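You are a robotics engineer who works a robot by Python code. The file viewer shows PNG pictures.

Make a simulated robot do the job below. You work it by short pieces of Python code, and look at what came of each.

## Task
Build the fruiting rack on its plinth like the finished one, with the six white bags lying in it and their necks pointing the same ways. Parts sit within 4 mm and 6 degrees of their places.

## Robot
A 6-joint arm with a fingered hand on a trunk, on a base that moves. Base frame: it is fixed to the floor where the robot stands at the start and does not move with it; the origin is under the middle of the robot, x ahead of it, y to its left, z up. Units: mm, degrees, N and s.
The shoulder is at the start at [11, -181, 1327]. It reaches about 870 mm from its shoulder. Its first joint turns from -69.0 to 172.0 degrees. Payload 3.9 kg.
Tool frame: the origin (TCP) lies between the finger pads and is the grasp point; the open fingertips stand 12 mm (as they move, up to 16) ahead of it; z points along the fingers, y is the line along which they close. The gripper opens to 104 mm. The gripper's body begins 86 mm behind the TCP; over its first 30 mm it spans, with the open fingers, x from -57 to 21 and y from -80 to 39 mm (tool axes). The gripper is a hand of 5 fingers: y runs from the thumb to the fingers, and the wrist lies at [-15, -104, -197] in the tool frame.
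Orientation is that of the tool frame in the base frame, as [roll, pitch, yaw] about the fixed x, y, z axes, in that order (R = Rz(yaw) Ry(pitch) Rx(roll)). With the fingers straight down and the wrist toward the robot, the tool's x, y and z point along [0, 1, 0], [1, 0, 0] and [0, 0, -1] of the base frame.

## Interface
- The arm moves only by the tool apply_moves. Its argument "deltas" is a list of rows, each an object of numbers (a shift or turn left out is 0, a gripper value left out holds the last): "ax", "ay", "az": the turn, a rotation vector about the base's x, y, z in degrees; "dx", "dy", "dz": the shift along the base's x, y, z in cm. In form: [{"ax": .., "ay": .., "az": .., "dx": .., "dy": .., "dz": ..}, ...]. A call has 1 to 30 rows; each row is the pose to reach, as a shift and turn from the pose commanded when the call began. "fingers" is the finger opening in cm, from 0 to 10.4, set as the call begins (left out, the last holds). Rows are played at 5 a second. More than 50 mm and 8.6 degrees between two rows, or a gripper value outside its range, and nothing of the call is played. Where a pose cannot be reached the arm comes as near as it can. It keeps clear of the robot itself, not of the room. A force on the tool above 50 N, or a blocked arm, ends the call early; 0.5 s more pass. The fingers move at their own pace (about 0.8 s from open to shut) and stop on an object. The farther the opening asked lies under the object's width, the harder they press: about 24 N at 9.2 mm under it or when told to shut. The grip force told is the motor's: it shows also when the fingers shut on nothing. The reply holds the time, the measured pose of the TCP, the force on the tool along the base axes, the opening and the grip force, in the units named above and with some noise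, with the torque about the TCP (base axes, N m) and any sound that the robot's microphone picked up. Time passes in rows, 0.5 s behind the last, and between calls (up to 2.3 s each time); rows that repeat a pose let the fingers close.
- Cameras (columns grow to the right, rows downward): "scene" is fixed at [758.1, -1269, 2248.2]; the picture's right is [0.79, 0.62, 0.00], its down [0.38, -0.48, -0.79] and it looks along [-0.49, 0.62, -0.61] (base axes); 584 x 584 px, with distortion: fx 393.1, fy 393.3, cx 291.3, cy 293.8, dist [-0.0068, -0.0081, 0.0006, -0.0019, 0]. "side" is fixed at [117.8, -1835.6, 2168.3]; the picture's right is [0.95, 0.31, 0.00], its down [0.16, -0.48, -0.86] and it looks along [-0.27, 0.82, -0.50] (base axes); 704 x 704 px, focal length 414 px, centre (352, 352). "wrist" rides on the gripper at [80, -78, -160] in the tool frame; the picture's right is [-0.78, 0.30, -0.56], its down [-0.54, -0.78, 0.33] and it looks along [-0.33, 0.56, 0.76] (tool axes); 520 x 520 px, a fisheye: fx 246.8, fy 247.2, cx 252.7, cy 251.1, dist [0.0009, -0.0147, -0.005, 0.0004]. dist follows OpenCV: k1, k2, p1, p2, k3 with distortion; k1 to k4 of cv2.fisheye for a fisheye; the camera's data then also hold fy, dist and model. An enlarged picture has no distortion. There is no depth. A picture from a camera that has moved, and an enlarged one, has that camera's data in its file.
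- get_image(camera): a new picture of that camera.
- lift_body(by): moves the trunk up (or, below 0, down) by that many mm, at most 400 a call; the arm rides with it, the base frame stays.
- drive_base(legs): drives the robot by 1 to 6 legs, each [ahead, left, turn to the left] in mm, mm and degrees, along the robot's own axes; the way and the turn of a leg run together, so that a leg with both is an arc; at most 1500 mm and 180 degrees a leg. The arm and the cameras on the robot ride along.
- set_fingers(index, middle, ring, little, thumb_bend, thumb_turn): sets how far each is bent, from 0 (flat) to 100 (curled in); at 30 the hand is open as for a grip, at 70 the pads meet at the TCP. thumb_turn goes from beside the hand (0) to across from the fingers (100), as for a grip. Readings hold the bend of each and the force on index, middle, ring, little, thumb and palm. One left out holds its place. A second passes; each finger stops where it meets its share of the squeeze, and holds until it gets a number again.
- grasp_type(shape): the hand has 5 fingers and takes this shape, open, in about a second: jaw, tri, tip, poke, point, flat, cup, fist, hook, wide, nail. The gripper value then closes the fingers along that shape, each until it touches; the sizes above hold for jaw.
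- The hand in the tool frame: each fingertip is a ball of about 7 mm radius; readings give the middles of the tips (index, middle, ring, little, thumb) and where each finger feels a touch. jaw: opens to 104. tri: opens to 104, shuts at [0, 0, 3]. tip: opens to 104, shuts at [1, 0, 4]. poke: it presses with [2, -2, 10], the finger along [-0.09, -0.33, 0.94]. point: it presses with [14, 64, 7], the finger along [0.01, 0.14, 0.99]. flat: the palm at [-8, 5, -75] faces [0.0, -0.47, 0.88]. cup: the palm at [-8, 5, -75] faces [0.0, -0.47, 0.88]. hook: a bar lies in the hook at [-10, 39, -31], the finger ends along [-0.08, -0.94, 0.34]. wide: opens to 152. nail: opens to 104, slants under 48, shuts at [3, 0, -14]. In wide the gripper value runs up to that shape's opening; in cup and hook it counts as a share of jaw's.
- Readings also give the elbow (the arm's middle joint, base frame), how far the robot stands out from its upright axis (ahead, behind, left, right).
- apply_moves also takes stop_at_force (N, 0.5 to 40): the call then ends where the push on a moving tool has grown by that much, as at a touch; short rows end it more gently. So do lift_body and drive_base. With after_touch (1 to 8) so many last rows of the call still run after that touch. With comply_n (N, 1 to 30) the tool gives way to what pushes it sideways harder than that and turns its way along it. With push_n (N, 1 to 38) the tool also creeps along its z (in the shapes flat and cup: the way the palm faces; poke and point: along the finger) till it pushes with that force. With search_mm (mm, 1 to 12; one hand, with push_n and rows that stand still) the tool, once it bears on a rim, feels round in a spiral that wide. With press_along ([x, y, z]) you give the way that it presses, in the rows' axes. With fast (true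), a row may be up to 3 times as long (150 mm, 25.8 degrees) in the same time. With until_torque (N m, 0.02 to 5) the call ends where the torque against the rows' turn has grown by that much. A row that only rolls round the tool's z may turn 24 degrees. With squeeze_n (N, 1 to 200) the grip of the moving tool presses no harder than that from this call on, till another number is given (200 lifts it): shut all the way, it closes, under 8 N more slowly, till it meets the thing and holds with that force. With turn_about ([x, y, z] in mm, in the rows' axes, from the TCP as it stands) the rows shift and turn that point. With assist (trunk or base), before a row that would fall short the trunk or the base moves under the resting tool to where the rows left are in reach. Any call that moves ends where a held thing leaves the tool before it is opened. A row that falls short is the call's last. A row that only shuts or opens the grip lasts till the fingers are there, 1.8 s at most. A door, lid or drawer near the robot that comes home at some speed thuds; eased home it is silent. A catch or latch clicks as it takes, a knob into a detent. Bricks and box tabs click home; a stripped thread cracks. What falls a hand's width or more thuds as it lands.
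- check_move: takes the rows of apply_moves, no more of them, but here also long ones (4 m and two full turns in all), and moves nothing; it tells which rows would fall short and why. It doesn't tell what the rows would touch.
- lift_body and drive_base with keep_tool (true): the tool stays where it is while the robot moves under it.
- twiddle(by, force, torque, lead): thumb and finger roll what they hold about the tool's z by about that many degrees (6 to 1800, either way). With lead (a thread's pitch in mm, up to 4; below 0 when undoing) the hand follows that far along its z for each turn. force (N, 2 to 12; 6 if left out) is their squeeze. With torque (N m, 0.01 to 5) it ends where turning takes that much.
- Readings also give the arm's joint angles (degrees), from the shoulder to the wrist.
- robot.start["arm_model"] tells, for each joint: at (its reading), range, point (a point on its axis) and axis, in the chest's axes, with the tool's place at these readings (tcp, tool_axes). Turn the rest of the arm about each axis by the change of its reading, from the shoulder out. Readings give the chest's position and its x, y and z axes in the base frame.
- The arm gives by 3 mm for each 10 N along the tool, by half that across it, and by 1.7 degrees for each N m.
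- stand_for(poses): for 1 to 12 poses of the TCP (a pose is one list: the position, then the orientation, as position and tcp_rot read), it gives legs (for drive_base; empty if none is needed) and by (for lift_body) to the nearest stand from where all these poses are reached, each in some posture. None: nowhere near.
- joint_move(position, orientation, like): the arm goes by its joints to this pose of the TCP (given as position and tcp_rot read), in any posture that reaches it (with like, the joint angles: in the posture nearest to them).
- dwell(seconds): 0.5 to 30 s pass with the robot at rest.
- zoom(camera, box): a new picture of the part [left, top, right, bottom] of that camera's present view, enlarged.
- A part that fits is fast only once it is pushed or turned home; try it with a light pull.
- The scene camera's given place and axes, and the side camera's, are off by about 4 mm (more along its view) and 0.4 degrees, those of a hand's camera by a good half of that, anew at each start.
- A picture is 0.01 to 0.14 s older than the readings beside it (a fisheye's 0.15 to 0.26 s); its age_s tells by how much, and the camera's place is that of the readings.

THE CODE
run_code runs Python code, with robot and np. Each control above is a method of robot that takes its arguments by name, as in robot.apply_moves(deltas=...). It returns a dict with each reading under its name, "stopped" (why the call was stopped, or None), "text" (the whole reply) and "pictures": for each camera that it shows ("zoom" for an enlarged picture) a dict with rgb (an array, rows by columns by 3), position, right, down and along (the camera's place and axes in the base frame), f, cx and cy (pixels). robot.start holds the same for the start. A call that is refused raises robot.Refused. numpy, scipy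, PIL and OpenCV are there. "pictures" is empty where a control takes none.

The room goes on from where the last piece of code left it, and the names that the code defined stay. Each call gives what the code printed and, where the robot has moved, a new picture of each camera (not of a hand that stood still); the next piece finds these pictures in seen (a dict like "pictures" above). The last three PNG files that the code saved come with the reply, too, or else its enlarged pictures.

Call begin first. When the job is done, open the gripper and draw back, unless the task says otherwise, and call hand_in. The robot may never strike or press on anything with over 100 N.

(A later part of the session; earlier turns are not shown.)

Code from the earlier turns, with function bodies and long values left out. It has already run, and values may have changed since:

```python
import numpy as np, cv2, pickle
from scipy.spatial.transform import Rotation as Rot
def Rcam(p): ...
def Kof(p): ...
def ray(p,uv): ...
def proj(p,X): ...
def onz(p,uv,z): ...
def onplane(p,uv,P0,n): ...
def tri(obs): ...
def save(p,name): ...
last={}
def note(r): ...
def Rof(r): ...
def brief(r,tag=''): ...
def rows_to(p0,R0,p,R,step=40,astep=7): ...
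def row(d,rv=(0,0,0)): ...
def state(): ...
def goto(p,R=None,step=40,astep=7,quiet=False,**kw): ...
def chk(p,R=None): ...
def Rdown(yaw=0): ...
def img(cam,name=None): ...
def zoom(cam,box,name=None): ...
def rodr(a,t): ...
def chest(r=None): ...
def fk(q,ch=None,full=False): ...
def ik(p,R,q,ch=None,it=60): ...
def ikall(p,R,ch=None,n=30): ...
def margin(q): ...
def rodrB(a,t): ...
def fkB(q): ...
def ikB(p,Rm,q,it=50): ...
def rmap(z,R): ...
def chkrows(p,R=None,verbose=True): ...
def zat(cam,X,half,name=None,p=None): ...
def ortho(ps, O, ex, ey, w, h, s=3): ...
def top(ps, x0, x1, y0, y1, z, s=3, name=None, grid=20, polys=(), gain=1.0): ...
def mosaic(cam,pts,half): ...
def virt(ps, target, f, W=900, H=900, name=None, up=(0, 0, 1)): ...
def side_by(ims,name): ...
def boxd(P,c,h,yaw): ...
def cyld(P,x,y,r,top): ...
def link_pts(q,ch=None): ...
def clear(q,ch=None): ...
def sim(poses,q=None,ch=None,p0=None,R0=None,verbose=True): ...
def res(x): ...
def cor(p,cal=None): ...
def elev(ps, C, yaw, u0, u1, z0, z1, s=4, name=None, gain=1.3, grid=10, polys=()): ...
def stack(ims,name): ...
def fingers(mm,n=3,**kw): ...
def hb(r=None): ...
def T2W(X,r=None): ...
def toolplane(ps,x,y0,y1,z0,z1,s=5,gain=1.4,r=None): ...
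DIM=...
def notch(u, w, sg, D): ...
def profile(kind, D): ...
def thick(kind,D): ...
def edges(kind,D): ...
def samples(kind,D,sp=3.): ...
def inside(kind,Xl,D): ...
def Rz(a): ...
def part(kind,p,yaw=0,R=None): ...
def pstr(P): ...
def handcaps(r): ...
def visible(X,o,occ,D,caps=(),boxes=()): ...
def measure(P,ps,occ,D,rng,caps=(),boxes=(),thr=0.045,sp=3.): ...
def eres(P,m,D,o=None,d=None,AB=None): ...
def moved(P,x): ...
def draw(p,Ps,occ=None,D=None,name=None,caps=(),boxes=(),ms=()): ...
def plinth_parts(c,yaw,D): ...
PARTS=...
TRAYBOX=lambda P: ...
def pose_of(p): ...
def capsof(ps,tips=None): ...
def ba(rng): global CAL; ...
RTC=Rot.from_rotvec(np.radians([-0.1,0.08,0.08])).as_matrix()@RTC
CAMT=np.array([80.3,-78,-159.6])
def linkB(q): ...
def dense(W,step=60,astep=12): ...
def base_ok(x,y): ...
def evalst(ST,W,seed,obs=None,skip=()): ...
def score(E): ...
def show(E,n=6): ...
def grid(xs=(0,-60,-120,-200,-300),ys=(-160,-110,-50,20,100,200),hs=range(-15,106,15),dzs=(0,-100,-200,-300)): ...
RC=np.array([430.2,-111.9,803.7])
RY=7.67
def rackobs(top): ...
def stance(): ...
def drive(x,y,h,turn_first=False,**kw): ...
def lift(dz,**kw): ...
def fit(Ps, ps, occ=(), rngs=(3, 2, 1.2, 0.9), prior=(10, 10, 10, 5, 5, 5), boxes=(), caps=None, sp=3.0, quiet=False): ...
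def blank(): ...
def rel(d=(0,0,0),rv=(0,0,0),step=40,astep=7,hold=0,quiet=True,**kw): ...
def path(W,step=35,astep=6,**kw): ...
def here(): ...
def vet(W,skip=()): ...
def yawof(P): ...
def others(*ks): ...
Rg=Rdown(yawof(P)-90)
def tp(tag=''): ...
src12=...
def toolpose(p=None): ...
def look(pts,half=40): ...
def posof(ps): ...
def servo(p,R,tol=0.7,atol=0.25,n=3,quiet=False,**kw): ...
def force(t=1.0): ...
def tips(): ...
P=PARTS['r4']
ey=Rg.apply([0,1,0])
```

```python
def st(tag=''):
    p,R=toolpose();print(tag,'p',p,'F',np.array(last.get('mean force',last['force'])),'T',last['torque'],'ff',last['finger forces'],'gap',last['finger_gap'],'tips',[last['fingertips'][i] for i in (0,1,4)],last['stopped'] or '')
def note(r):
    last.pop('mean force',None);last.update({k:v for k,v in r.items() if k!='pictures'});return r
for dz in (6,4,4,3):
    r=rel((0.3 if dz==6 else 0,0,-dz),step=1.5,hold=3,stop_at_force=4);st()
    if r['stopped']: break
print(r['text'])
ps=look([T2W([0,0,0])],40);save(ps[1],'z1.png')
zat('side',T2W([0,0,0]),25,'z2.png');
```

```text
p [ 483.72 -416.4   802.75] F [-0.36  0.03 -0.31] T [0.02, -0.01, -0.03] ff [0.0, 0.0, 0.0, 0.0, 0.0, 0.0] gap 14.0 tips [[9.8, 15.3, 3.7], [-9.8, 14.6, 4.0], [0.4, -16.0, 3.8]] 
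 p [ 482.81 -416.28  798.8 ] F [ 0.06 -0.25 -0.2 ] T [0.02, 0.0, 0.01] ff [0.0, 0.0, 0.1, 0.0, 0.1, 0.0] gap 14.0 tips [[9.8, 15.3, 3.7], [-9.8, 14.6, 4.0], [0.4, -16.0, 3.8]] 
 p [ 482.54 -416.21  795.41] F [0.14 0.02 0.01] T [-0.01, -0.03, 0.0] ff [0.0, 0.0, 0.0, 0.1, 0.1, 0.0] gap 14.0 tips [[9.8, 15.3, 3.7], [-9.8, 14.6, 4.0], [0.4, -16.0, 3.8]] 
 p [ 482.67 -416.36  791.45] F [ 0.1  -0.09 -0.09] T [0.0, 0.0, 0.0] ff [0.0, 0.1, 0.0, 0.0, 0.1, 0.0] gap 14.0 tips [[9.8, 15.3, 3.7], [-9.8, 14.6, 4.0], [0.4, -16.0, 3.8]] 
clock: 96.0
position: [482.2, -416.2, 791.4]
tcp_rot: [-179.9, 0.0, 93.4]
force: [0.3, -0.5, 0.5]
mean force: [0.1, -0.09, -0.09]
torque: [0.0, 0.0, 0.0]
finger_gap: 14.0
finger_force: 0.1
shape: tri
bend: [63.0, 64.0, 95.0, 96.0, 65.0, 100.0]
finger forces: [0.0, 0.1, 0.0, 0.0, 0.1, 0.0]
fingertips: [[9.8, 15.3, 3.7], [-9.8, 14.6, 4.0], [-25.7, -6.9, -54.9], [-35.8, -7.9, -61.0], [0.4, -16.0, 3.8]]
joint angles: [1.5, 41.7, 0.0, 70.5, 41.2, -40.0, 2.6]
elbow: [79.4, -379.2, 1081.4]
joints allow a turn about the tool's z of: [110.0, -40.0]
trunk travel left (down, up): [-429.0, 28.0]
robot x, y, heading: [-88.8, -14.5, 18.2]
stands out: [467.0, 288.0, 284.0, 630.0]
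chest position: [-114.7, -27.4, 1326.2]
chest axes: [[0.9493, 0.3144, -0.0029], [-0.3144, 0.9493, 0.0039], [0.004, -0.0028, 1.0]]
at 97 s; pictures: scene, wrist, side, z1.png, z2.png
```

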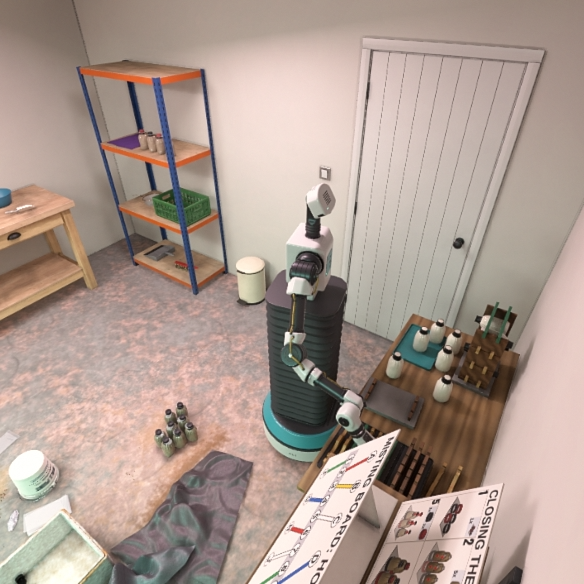

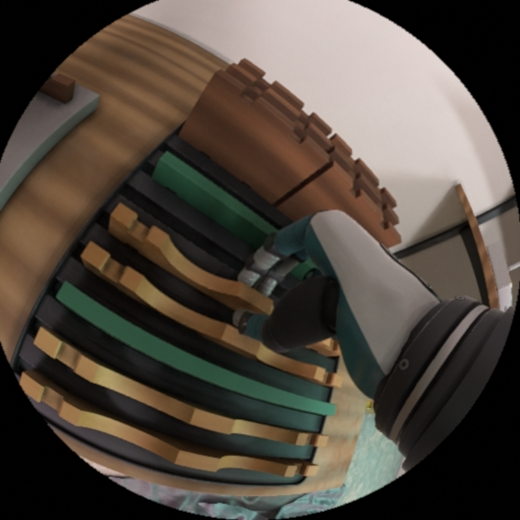

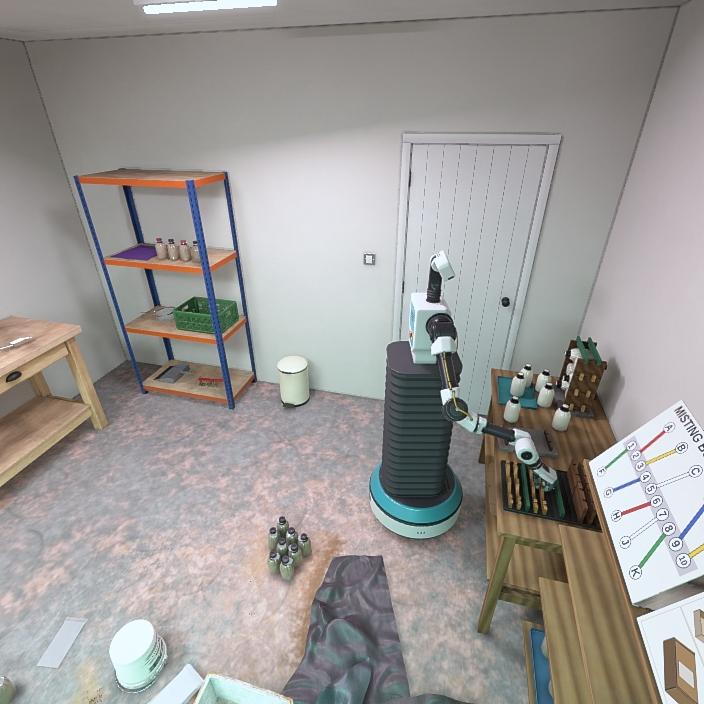

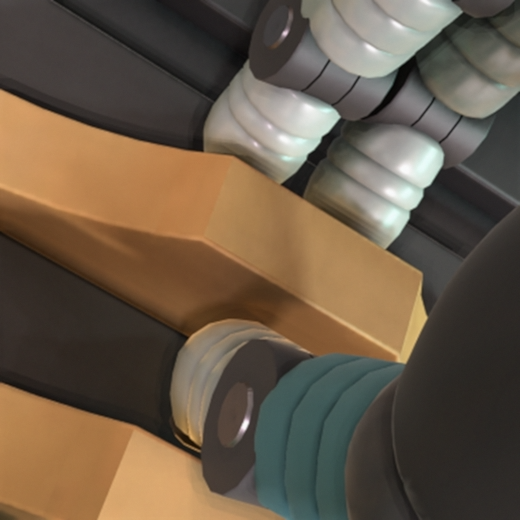

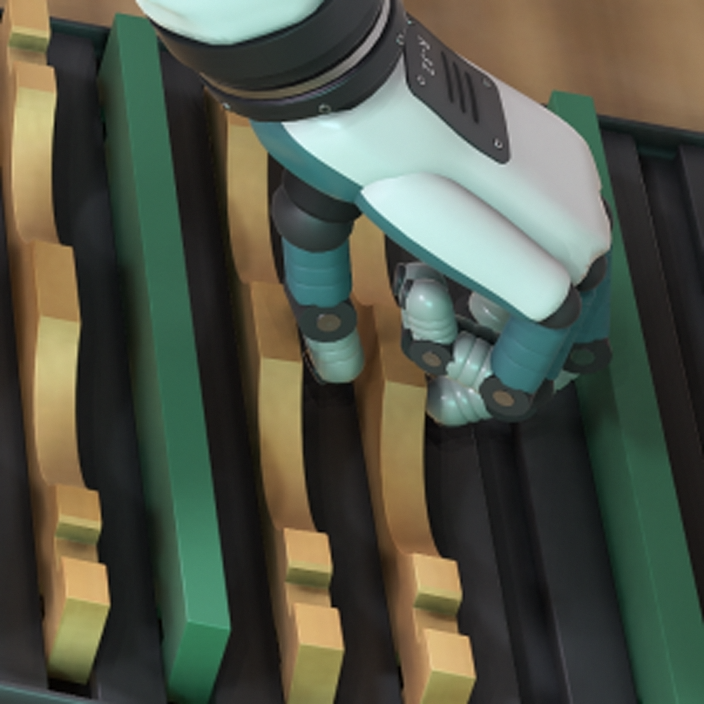

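```python
r=fingers(0,8,squeeze_n=12);st('shut');print(r['text'])
rel((0,0,4),step=1.5,hold=3,stop_at_force=6);st()
rel((0,0,14),step=3,hold=3,stop_at_force=6);st()
```

```text
shut p [ 482.95 -416.44  791.16] F [0.25 0.13 0.37] T [0.0, 0.03, -0.02] ff [5.7, 6.3, 0.0, 0.0, 12.0, 0.0] gap 4.2 tips [[9.7, 9.9, 4.9], [-8.6, 9.9, 4.3], [-0.4, -12.2, 3.0]] 
clock: 98.9
position: [482.5, -416.3, 791.1]
tcp_rot: [-179.9, 0.0, 93.4]
force: [-0.3, 1.0, 0.5]
mean force: [0.25, 0.13, 0.37]
torque: [0.0, 0.03, -0.02]
finger_gap: 4.2
finger_force: 12.4
shape: tri
bend: [67.0, 67.0, 100.0, 100.0, 69.0, 100.0]
finger forces: [5.7, 6.3, 0.0, 0.0, 12.0, 0.0]
fingertips: [[9.7, 9.9, 4.9], [-8.6, 9.9, 4.3], [-24.4, -5.8, -65.0], [-37.1, -6.2, -69.8], [-0.4, -12.2, 3.0]]
touch: [[8.6, 5.9, 4.1], [-8.4, 6.1, 4.8], -, -, [-0.5, -6.4, 2.9]]
joint angles: [1.6, 41.6, 0.0, 70.4, 41.3, -39.9, 2.4]
elbow: [79.4, -379.2, 1081.4]
joints allow a turn about the tool's z of: [110.0, -40.0]
trunk travel left (down, up): [-429.0, 28.0]
robot x, y, heading: [-88.8, -14.5, 18.2]
stands out: [464.0, 288.0, 284.0, 630.0]
chest position: [-114.7, -27.3, 1326.2]
chest axes: [[0.9493, 0.3144, -0.0028], [-0.3144, 0.9493, 0.0039], [0.0039, -0.0028, 1.0]]
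 p [ 482.04 -416.73  795.83] F [ 0.09  0.16 -0.68] T [-0.01, -0.01, 0.01] ff [5.7, 6.2, 0.1, 0.0, 11.8, 0.0] gap 4.2 tips [[9.7, 9.9, 4.9], [-8.6, 9.9, 4.3], [-0.4, -12.2, 3.0]] 
 p [ 483.6  -416.57  809.83] F [ 0.44 -0.08 -0.26] T [0.0, 0.03, -0.03] ff [5.6, 6.2, 0.0, 0.0, 11.9, 0.1] gap 4.2 tips [[9.7, 9.9, 4.9], [-8.6, 9.9, 4.3], [-0.4, -12.2, 3.0]]
at 102 s; pictures: scene, wrist, side
```

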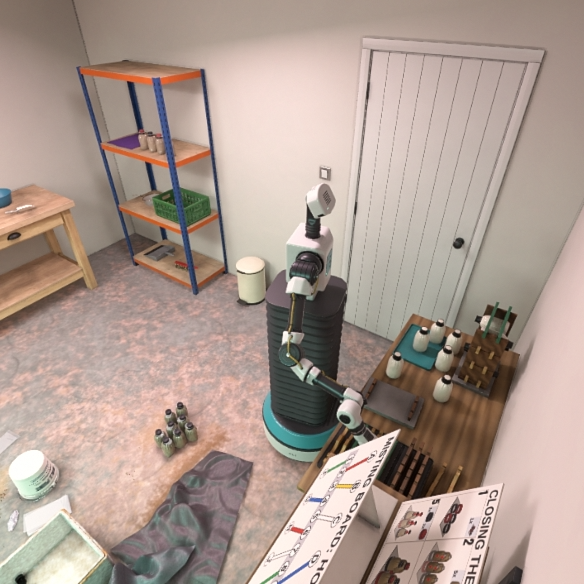

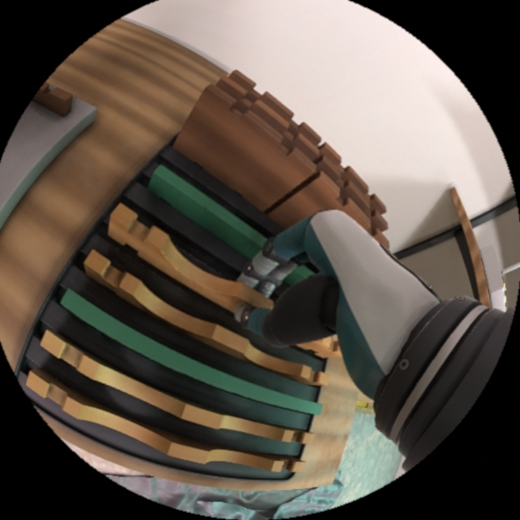

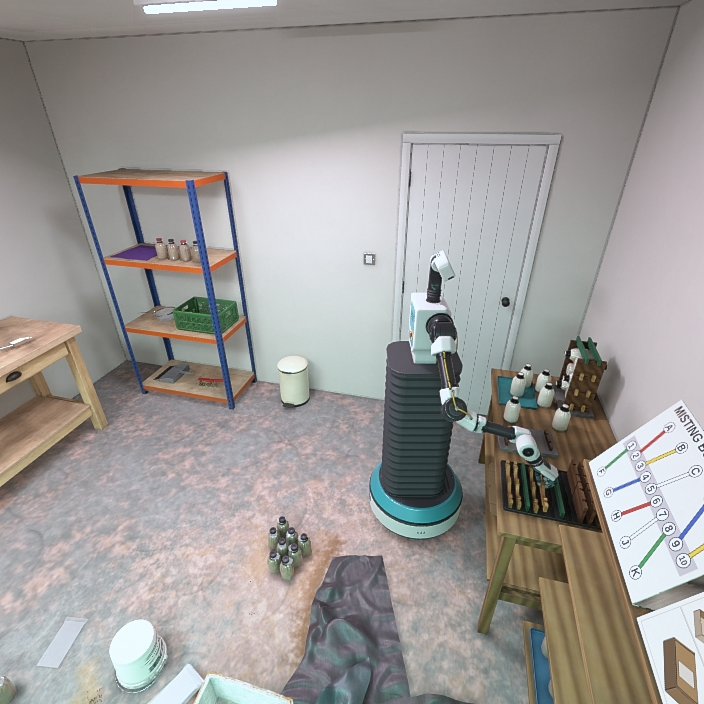

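```python
src13='''
FLIP=np.diag([1.,-1,-1])
def held2w(H,pose): p,R=pose;return dict(kind=H['kind'],p=p+R.apply(H['p']),R=R.as_matrix()@H['R'])
def w2held(P,pose): p,R=pose;return dict(kind=P['kind'],p=R.inv().apply(P['p']-p),R=R.as_matrix().T@P['R'])
def hstr(H): return 'held p=%s rot(u,v,w)=%s'%(np.round(H['p'],2),np.round(Rot.from_matrix(FLIP@H['R']).as_rotvec(degrees=True),2))
def heldpts(H):
    L=100 if H['kind']!='wall' else 50
    loc=[[L,0,-15],[L*.45,0,-15],[0,0,-15],[-L,0,-15]]+([[45,0,-75],[-10,0,-75]] if H['kind']=='wall' else [])
    return [T2W(H['p']+H['R']@np.array(a,float)) for a in loc]
def inhand(H,ps,occ=(),rngs=(3,2,1.2,0.9),prior=(2,1,2,3,3,3),boxes=()):
    pose=posof(ps);P=fit([held2w(H,pose)],ps,occ,rngs,prior,boxes,sp=2.)[0];H=w2held(P,pose);print('   ',hstr(H));return H,P
def pic(ps,Ps,target,f=700,W=900,Hh=800,name='z1.png',up=None,occ=None,boxes=()):
    up=Rof(last).apply([1,0,0]) if up is None else up
    v=virt(cor(ps),target,f,W,Hh,up=up);return draw(v,Ps,occ=occ,name=name,caps=capsof(ps),boxes=boxes)
'''
open('h13.py','w').write(src13); exec(src13)
rel((0,0,75),step=15,hold=1)
H=dict(kind='rail',p=np.array([0.7,-0.5,-5.5]),R=FLIP.copy())
ps=look(heldpts(H),45);H,Pw=inhand(H,ps)
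pic(ps,[Pw],T2W([20,0,10]),600);
```

```text
fit n 226 inl 0.87 med 0.07 x [-0.99 -0.08 -1.61 -0.36  0.27 -0.19] sd [0.08 0.15 0.26 0.2  0.15 0.06] 
    rail p=[ 481.86 -416.67  889.56] yaw 93.24 pitch 0.30 roll -0.26
    held p=[-0.29 -0.42 -3.89] rot(u,v,w)=[-0.36  0.27 -0.19]
at 104 s; pictures: scene, wrist, side, z1.png
```

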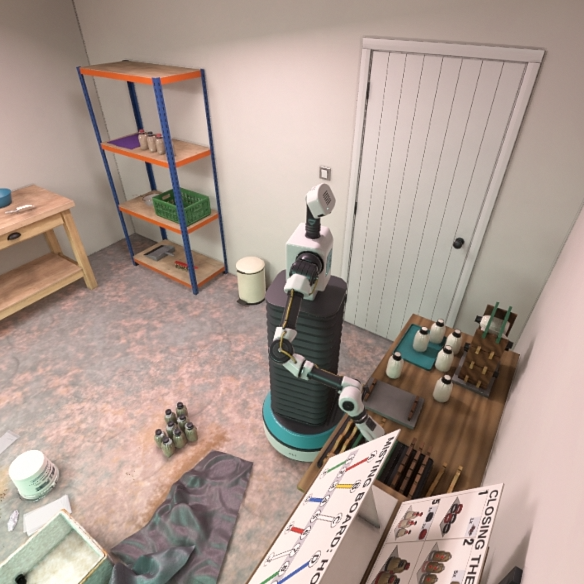

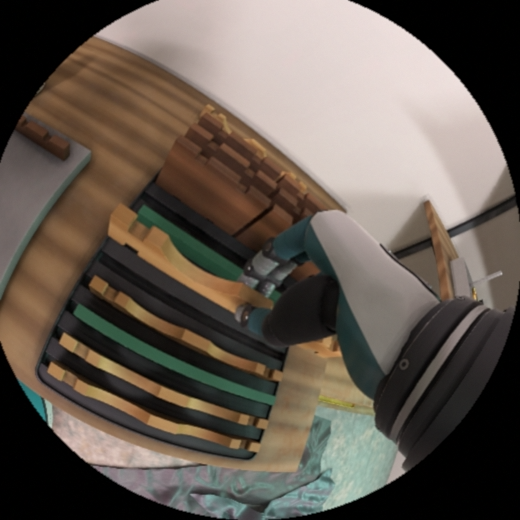

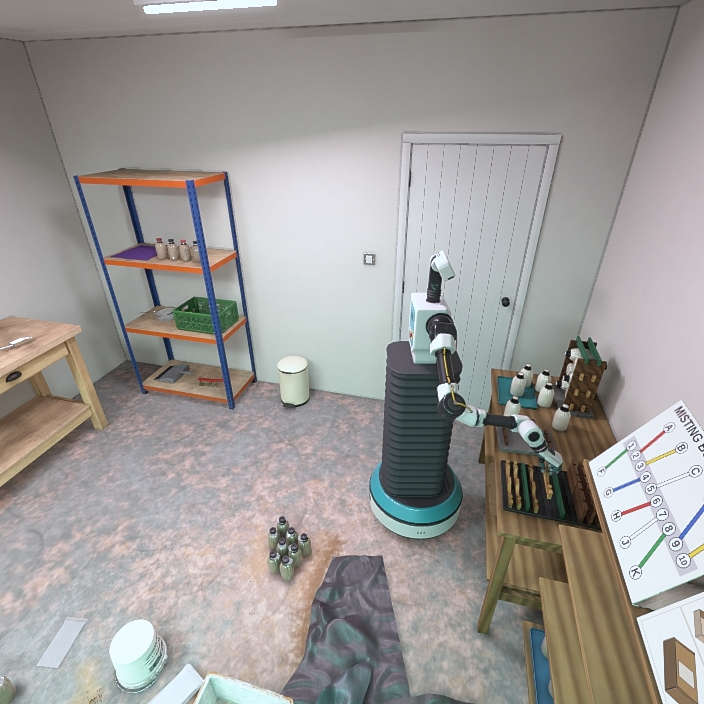

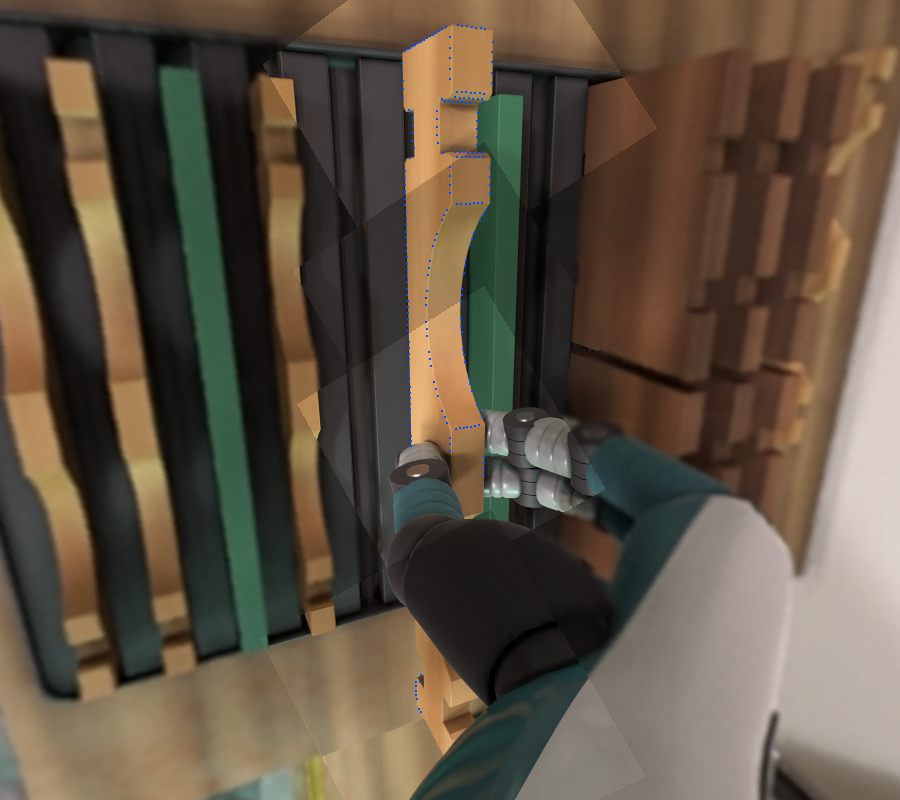

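```python
src14='''
def tool_for(H,P):
    R=P['R']@H['R'].T;return P['p']-R@H['p'],Rot.from_matrix(R)
def rackpos(u,v,z): return RC+Rz(RY)@np.array([u,v,z],float)
def up(P,dz): return dict(P,p=P['p']+[0,0,dz])
def misfit(P,T):
    d=T['R'].T@(P['p']-T['p']);rv=Rot.from_matrix(T['R'].T@P['R']).as_rotvec(degrees=True);return d,rv
'''
open('h14.py','w').write(src14); exec(src14)
del PARTS['r4']
T=part('rail',rackpos(0,-28,18),RY+180)
W=[([450,-260,900],Rdown(60)),tool_for(H,up(T,70)),tool_for(H,up(T,30))]
if vet(W):
    path(W);servo(*W[-1])
    ps=look(heldpts(H)+[rackpos(100,28,0),rackpos(-100,28,0),rackpos(100,-50,0),rackpos(-100,-55,0)],42)
    H,Pw=inhand(H,ps)
    SL=fit([PARTS['sillL'],PARTS['sillR']],ps,[PARTS['plinth'],Pw],prior=(5,5,1,.1,.1,.5))
    pic(ps,[Pw]+SL,T2W([20,0,10]),600);
```

```text
st [-89. -14.  18.  -0.] score 1.08 mg 16 cl 143 sv 73 self 68 [ -7.  55.  87.  45. -45.  17.] [ 21.  22.  79.  58. -95. -78.]
every row is in reach
 pos [ 432.8 -141.1  848. ] rot [-179.7    0.  -172.3] F [ 0.7  0.2 -0.8] T [-0.01, -0.01, -0.01] gap 4.3 ff 11.9 stop: None
servo 3 at [ 432.72 -139.22  847.31] err [ 0.86 -0.07  0.5 ] [0.18 0.38 0.08] F [0.0, 0.0, -1.3]
fit n 239 inl 0.84 med 0.08 x [ 0.33 -0.12  0.1   0.79 -1.18 -1.44] sd [0.07 0.14 0.2  0.22 0.11 0.05] 
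    rail p=[ 432.76 -139.6   851.18] yaw -173.86 pitch -0.82 roll 1.03
    held p=[ 0.04 -0.31 -3.99] rot(u,v,w)=[ 0.43 -0.91 -1.63]
fit n 205 inl 0.78 med 0.15 x [-0.17  1.09 -0.42 -0.02  0.02  0.09] sd [0.08 0.06 0.15 0.08 0.09 0.04] 
    sill p=[ 329.97 -125.67  803.25] yaw 97.78 pitch 0.02 roll -0.01
at 113 s; pictures: scene, wrist, side, z1.png
```

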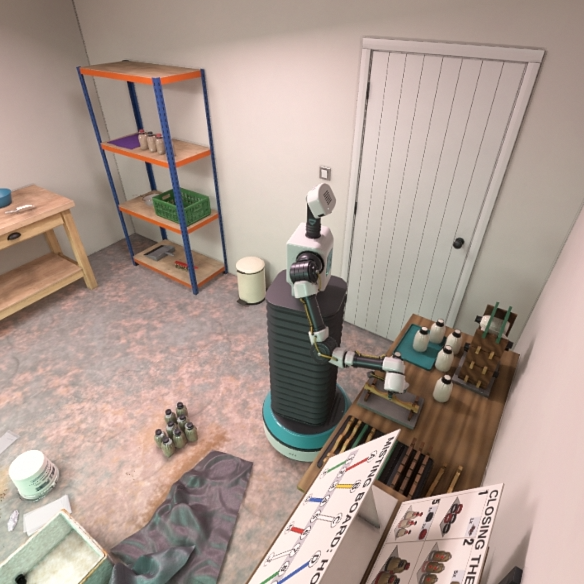

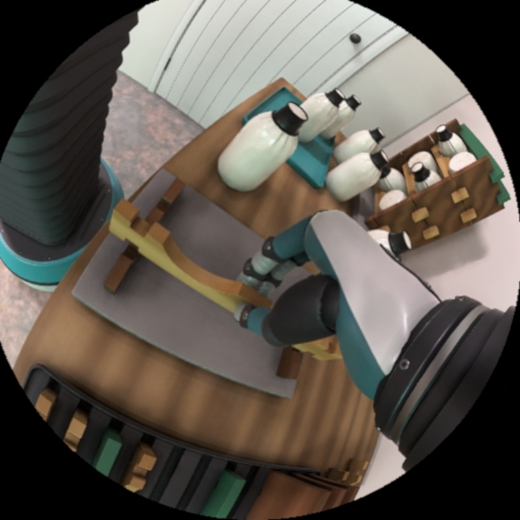

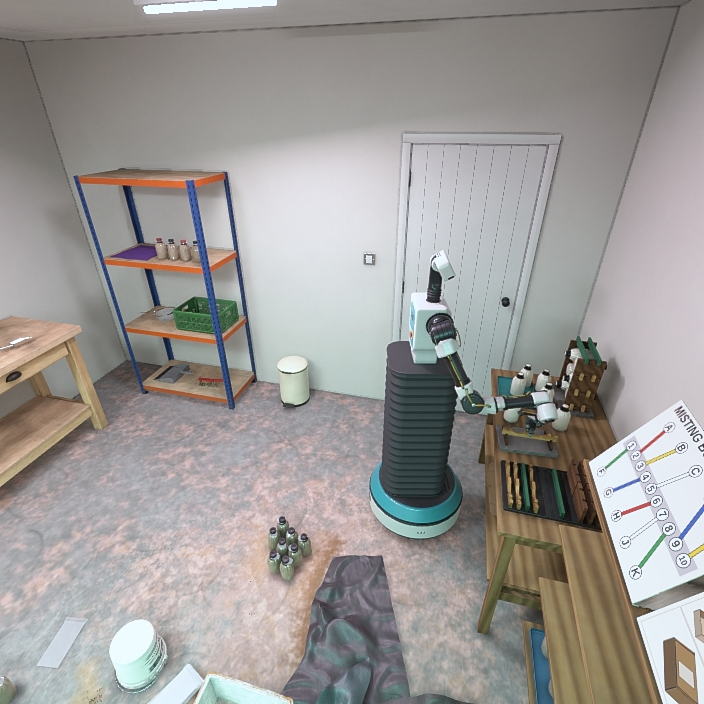

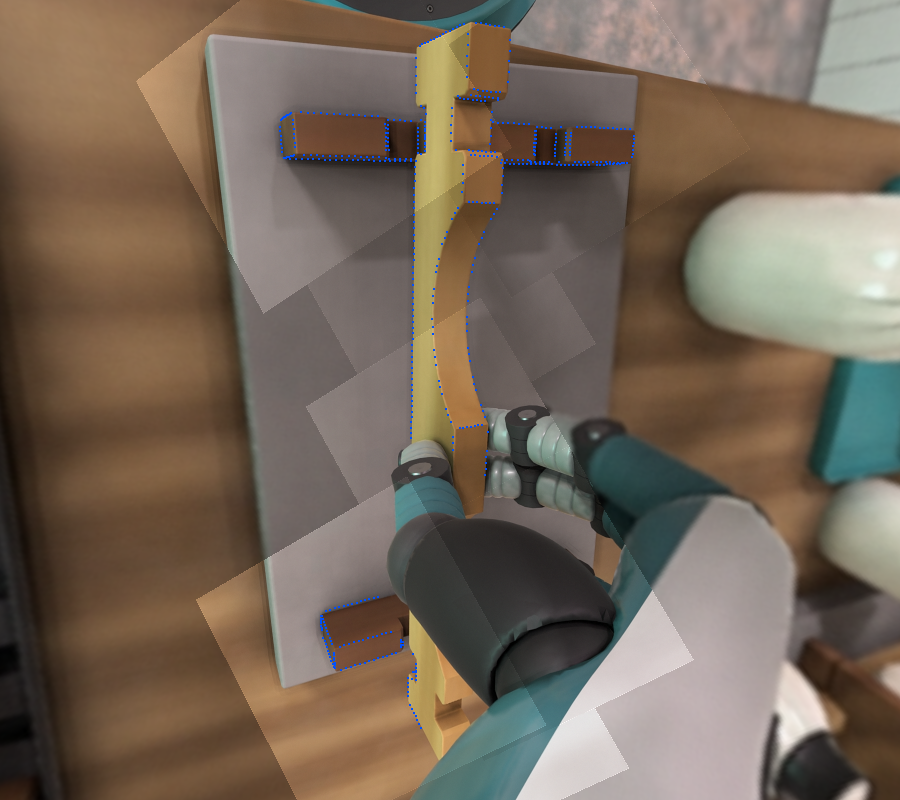

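```python
src15='''
def align(T,sup,occ,dz,pts=(),n=3,tolp=0.8,tola=0.35,show_=True):
    # bring the held part over its place T (given for the supports sup as they are known), dz above it
    global H
    for i in range(n):
        ps=look(heldpts(H)+list(pts),42);pose=posof(ps)
        Pw=fit([held2w(H,pose)],ps,sup+list(occ),prior=(2,1,2,3,3,3),sp=2.,quiet=True)[0];H=w2held(Pw,pose)
        S2=fit(sup,ps,list(occ)+[Pw],rngs=(2,1.2,0.9),prior=(1.5,1.5,.7,.05,.05,.15),quiet=True)
        dR=S2[0]['R']@sup[0]['R'].T;c0=np.mean([P['p'] for P in sup],0);c1=np.mean([P['p'] for P in S2],0)
        T2=dict(T,p=c1+dR@(T['p']-c0),R=dR@T['R'])
        low=dict(Pw,p=Pw['p']-Pw['R'][:,2]*hgt(H));Tl=dict(T2,p=T2['p']-T2['R'][:,2]*hgt(H))
        d,rv=misfit(low,Tl);print(i,hstr(H),'| support moved',np.round(c1-c0,2),'| off (along,across,up)',d,'rot',rv)
        if (np.hypot(d[0],d[1])<tolp and abs(rv[2])<tola and abs(rv[1])<2*tola and abs(rv[0])<1.5 and abs(d[2]-dz)<2) or i==n-1: break
        p,R=tool_for(H,up(T2,dz));g=1 if i==0 else 0.8
        rel((p-pose[0])*g,(R*pose[1].inv()).as_rotvec(degrees=True)*g,step=4,astep=1,hold=2,stop_at_force=5)
    if show_: pic(ps,[Pw]+S2,T2W([20,0,15]),600,occ=[Pw]+S2+list(occ))
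    return d,rv,T2
def hgt(H): return {'rail':DIM['rH'],'tie':DIM['gH'],'wall':DIM['wH']}[H['kind']]
'''
open('h15.py','w').write(src15); exec(src15)
SUP=[PARTS['sillL'],PARTS['sillR']];PTS=[rackpos(100,-50,0),rackpos(-100,28,0),rackpos(-100,-55,0)]
d,rv,T2=align(T,SUP,[PARTS['plinth']],19,PTS,n=4)
```

```text
0 held p=[ 0.03 -0.29 -3.97] rot(u,v,w)=[ 0.43 -0.94 -1.62] | support moved [-0.97 -0.22 -0.45] | off (along,across,up) [ 0.67  0.3  29.91] rot [ 1.02 -0.88 -1.6 ]
1 held p=[-0.01 -0.42 -4.12] rot(u,v,w)=[ 0.53 -0.6  -1.44] | support moved [-0.48  0.51  0.14] | off (along,across,up) [ 0.54 -0.39 19.72] rot [-0.13  0.07  0.24]
at 115 s; pictures: scene, wrist, side, z1.png
```

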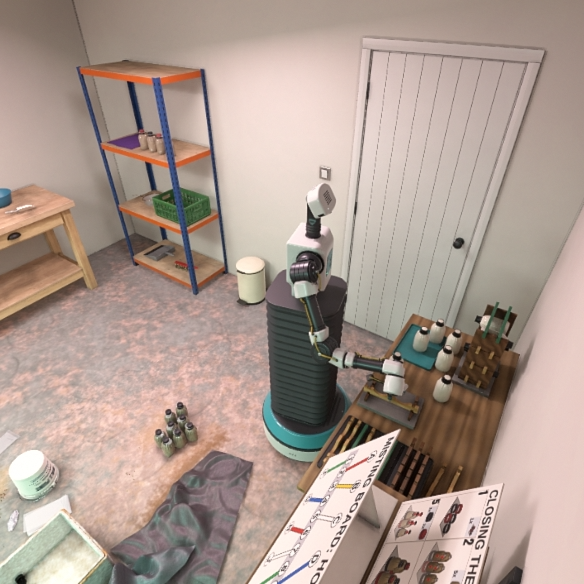

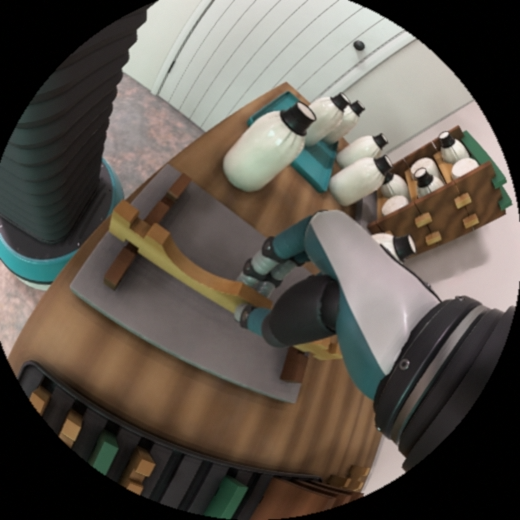

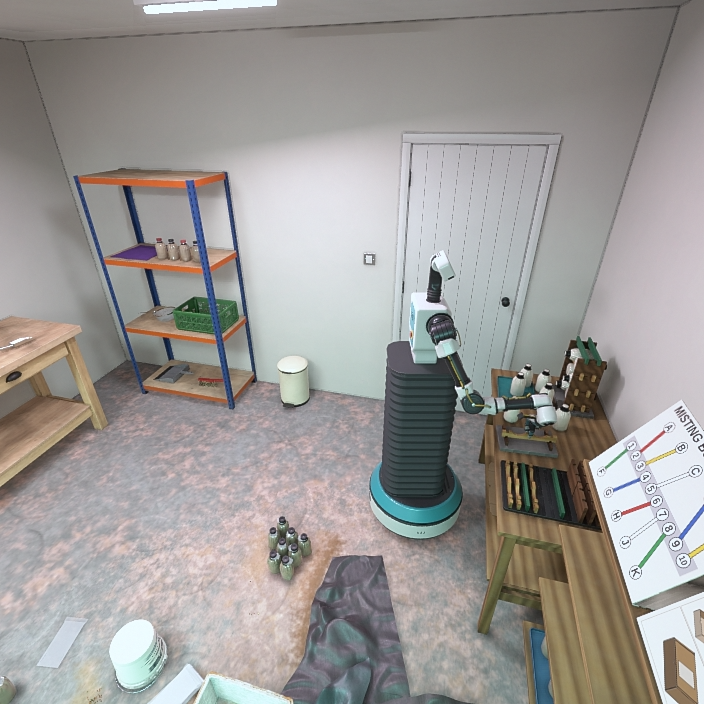

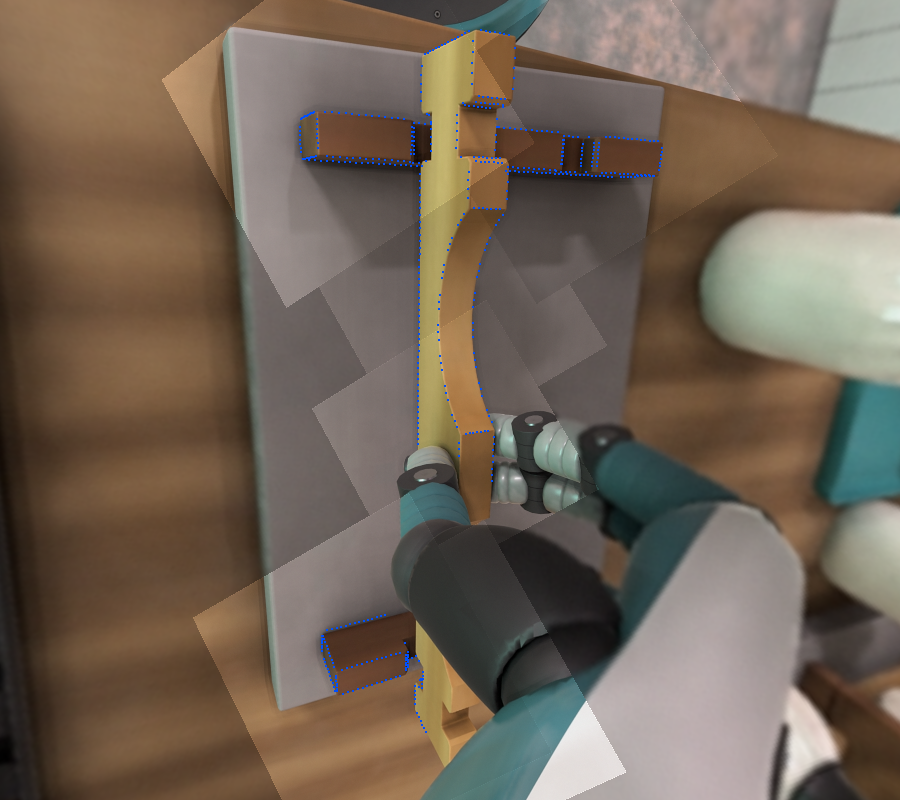

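```python
def lower(T2,steps,first=(0,0,0),fmax=4,flim=2.5):
    for i,dz in enumerate(steps):
        r=rel(np.array([0,0,-dz])+(np.array(first) if i==0 else 0),step=1.2,hold=4,stop_at_force=fmax)
        F=np.array(last.get('mean force',last['force']));d,rv=misfit(held2w(H,toolpose()),T2)
        print('off',d,'F',F,'T',last['torque'],[last['finger forces'][j] for j in (0,1,4)],r['stopped'] or '')
        if r['stopped'] or F[2]>flim: break
lower(T2,[5,4,4,4,2,1.5,1.5],first=-T2['R']@[d[0],d[1],0]*0.7)
d,rv,T2=align(T,SUP,[PARTS['plinth']],0,PTS,n=1)
```

```text
off [ 0.19 -0.26 13.19] F [ 0.04  0.06 -0.2 ] T [0.01, 0.02, 0.03] [5.5, 6.9, 12.4] 
off [-0.14 -0.26 10.24] F [ 0.2   0.11 -0.22] T [-0.01, 0.01, 0.0] [5.5, 7.0, 12.4] 
off [0.07 0.87 6.27] F [-0.59  0.04 -0.25] T [0.0, 0.02, -0.04] [5.5, 6.9, 12.5] 
off [-0.19 -0.27  2.04] F [ 0.28 -0.49 -0.48] T [-0.01, 0.0, 0.02] [5.4, 6.7, 12.6] 
off [-0.78  0.77  1.34] F [-0.35 -0.52 -0.04] T [0.03, 0.02, -0.03] [4.9, 6.6, 12.0] 
off [-0.74  0.99  0.91] F [ 0.46 -0.19  1.47] T [0.01, 0.01, 0.01] [5.3, 6.9, 12.2] 
off [ 0.08  0.57 -1.24] F [-0.2   0.13  5.42] T [0.05, 0.01, -0.01] [5.5, 7.4, 12.8] 
0 held p=[-0.06 -0.65 -4.41] rot(u,v,w)=[-0.17 -0.82 -1.75] | support moved [-0.42 -0.18 -0.95] | off (along,across,up) [-0.07 -0.41 -0.  ] rot [-0.87 -0.08  0.02]
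at 127 s; pictures: scene, wrist, side, z1.png
```

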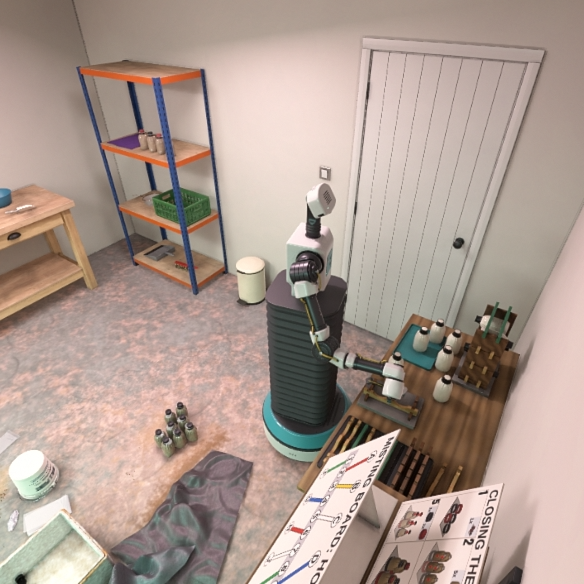

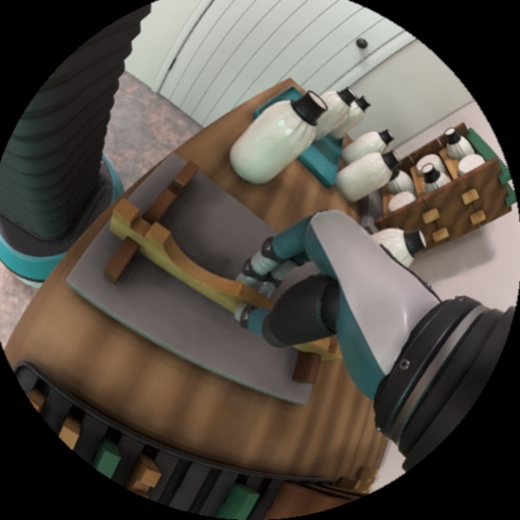

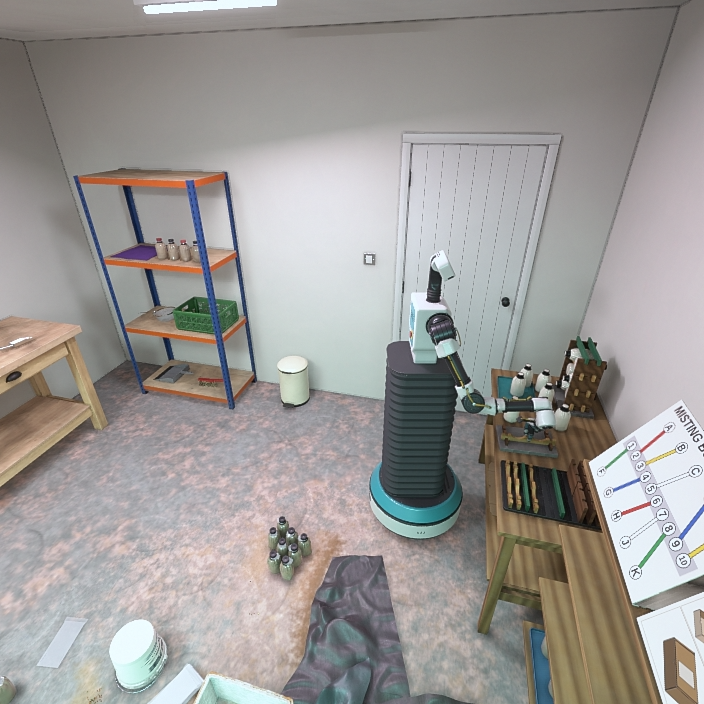

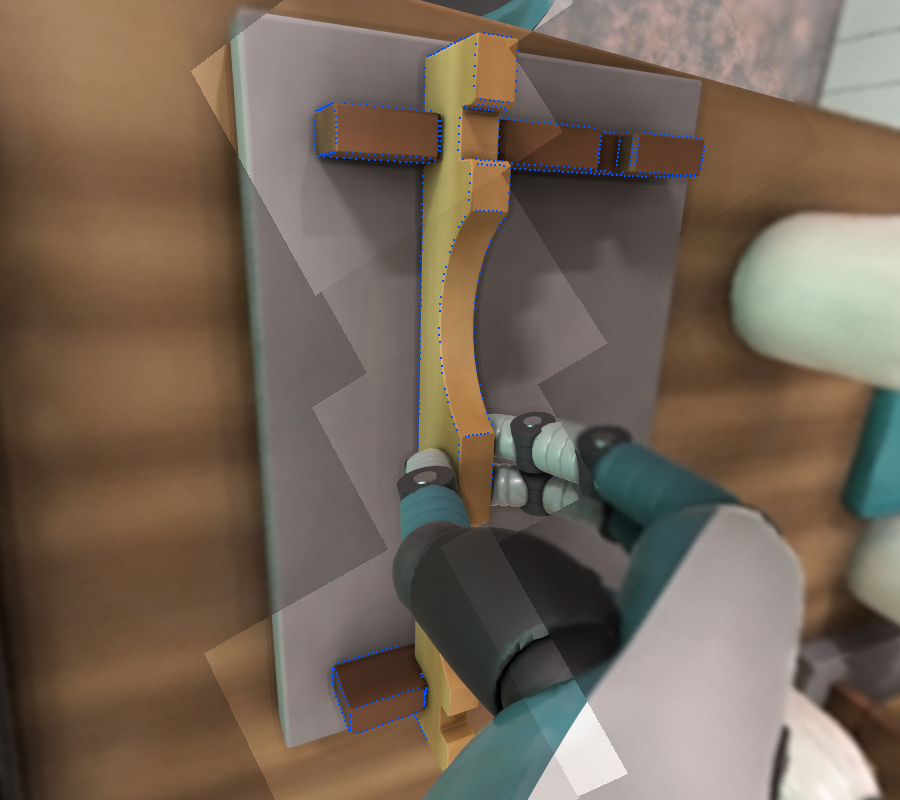

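```python
src16='''
def lower(T2,steps,first=(0,0,0),fmax=4,flim=2.0):
    for i,dz in enumerate(steps):
        r=rel(np.array([0,0,-dz])+(np.array(first) if i==0 else 0),step=1.2,hold=4,stop_at_force=fmax)
        F=np.array(last.get('mean force',last['force']));d,rv=misfit(held2w(H,toolpose()),T2)
        print('off',d,'F',F,'T',last['torque'],[last['finger forces'][j] for j in (0,1,4)],r['stopped'] or '')
        if r['stopped'] or F[2]>flim: break
    return d
def release(gap=22,upz=60,back=0.7):
    if back: rel((0,0,back),hold=2)
    fingers(gap,6);st('open')
    rel((0,0,16),step=3,stop_at_force=4);rel((0,0,upz-16),step=15)
def gapset(g):
    for k in range(3):
        fingers(g,5);t=tips();fy=t[:2,1].min() if last['shape']!='tip' else t[0,1];real=fy-t[4,1]-14
        if 15.5<=real<=18.2 or g>17: break
        g+=np.clip(16.8-real,-1,1)
    print('real gap %.1f'%real,t[[0,1,4]].tolist());return t
def approach(k,g=15.5,thumb_clear=2.0,dz=14,du=0,Rg=None,hover=60,rngs=(3,2,1.2,0.9)):
    P=PARTS[k];Rg=Rg or Rdown((yawof(P)-90+90)%180-90)
    W=[(P['p']+[0,0,hover],Rg),(P['p']+[0,0,25],Rg)];path(W,step=25)
    t=gapset(g)
    L=100 if P['kind']!='wall' else 50
    ps=look([P['p']+P['R']@[u,0,-10] for u in (-L,-L*.4,L*.3,L)],45)
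    Q=fit([P],ps,others(k),rngs=rngs,prior=(5,5,.7,.3,.3,1),boxes=[TRAYBOX])[0];PARTS[k]=Q
    pic(ps,[Q],T2W([20,0,15]),600,occ=[Q]+others(k),boxes=[TRAYBOX])
    Rg=Rdown((yawof(Q)-90+90)%180-90)
    off=(-t[4,1]-7-6)-thumb_clear if thumb_clear is not None else -(t[4,1]+t[:2,1].min())/2
    tgt=Q['p']+Rg.apply([du,off,0]);servo(tgt+[0,0,dz],Rg);return tgt,Rg
def sink(tgt,depth,fmax=3.5):
    for zz in (5,-1,-depth):
        p,R=toolpose();d=tgt+[0,0,zz]-p;d[:2]*=0.6
        r=rel(d,step=1.5,hold=3,stop_at_force=fmax);F=np.array(last.get('mean force',last['force']))
        print('sink',toolpose()[0]-tgt,'F',F,last['finger forces'],r['stopped'] or '')
        if r['stopped'] or F[2]>2: return False
    return True
def grip(k,n=12,upz=18):
    global H
    pose=toolpose();H=w2held(PARTS[k],pose)
    if H['R'][0,0]<0: H['R']=H['R']@Rz(180)
    fingers(0,8,squeeze_n=n);st('shut');print('touch',[l for l in last['text'].split('\\n') if l.startswith('touch')])
    t=tips();H['p'][1]=(t[0,1]+t[4,1])/2+0.7
    for dz,s in ((4,1.5),(upz-4,3)):
        r=rel((0,0,dz),step=s,hold=3,stop_at_force=6);st()
        if r['stopped']: return False
    del PARTS[k];return True
'''
open('h16.py','w').write(src16); exec(src16)
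release(22,70);PARTS['R0a']=T;rackobs(822)
W=[([450,-260,900],Rdown(50)),(PARTS['r3']['p']+[0,0,90],Rdown(3.5))]
if vet(W):
    path(W);tgt,Rg=approach('r3');ok=sink(tgt,5.5)
```

```text
open p [ 435.19 -138.63  817.03] F [-0.11 -0.07  0.34] T [-0.02, 0.01, 0.0] ff [0.0, 0.0, 0.0, 0.1, 0.0, 0.0] gap 22.6 tips [[8.7, 18.2, 4.3], [-8.9, 17.9, 3.7], [0.7, -19.2, 3.7]] 
st [-89. -14.  18.  -1.] score 1.06 mg 17 cl 168 sv 53 self 80 [ 20.  25.  86.  62. -98. -75.] [-21.  63.  94.  44. -37.  30.]
every row is in reach
 pos [ 450.2 -417.4  888.7] rot [-179.9    0.    93.3] F [0.4 0.2 0.6] T [0.01, 0.02, -0.02] gap 22.6 ff 0.0 stop: None
 pos [ 448.1 -416.2  822.3] rot [-179.9    0.1   93.4] F [ 0.6 -0.4 -0.2] T [0.0, 0.01, -0.01] gap 22.6 ff 0.1 stop: None
real gap 16.2 [[8.6, 14.5, 4.1], [-8.6, 15.0, 3.6], [-1.4, -15.7, 3.6]]
fit n 121 inl 0.95 med 0.08 x [-0.73  0.71 -0.99 -0.04  0.09  0.08] sd [0.08 0.12 0.3  0.25 0.19 0.07] 
    rail p=[ 448.96 -418.48  795.9 ] yaw 93.61 pitch -0.15 roll -0.03
servo 3 at [ 450.02 -418.89  810.68] err [-0.36  0.45 -0.78] [0.29 0.24 0.25] F [-0.3, 0.4, 1.2]
sink [-0.07  1.01  4.52] F [-0.19  0.05 -0.2 ] [0.1, 0.0, 0.0, 0.0, 0.0, 0.1] 
sink [ 0.47 -1.04  0.24] F [ 0.03 -0.26 -0.04] [0.0, 0.0, 0.0, 0.0, 0.2, 0.1] 
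sink [-0.68 -0.03 -7.02] F [ 0.63 -0.11  1.26] [0.0, 0.1, 0.0, 0.1, 0.7, 0.1]
at 152 s; pictures: scene, wrist, side, z1.png
```

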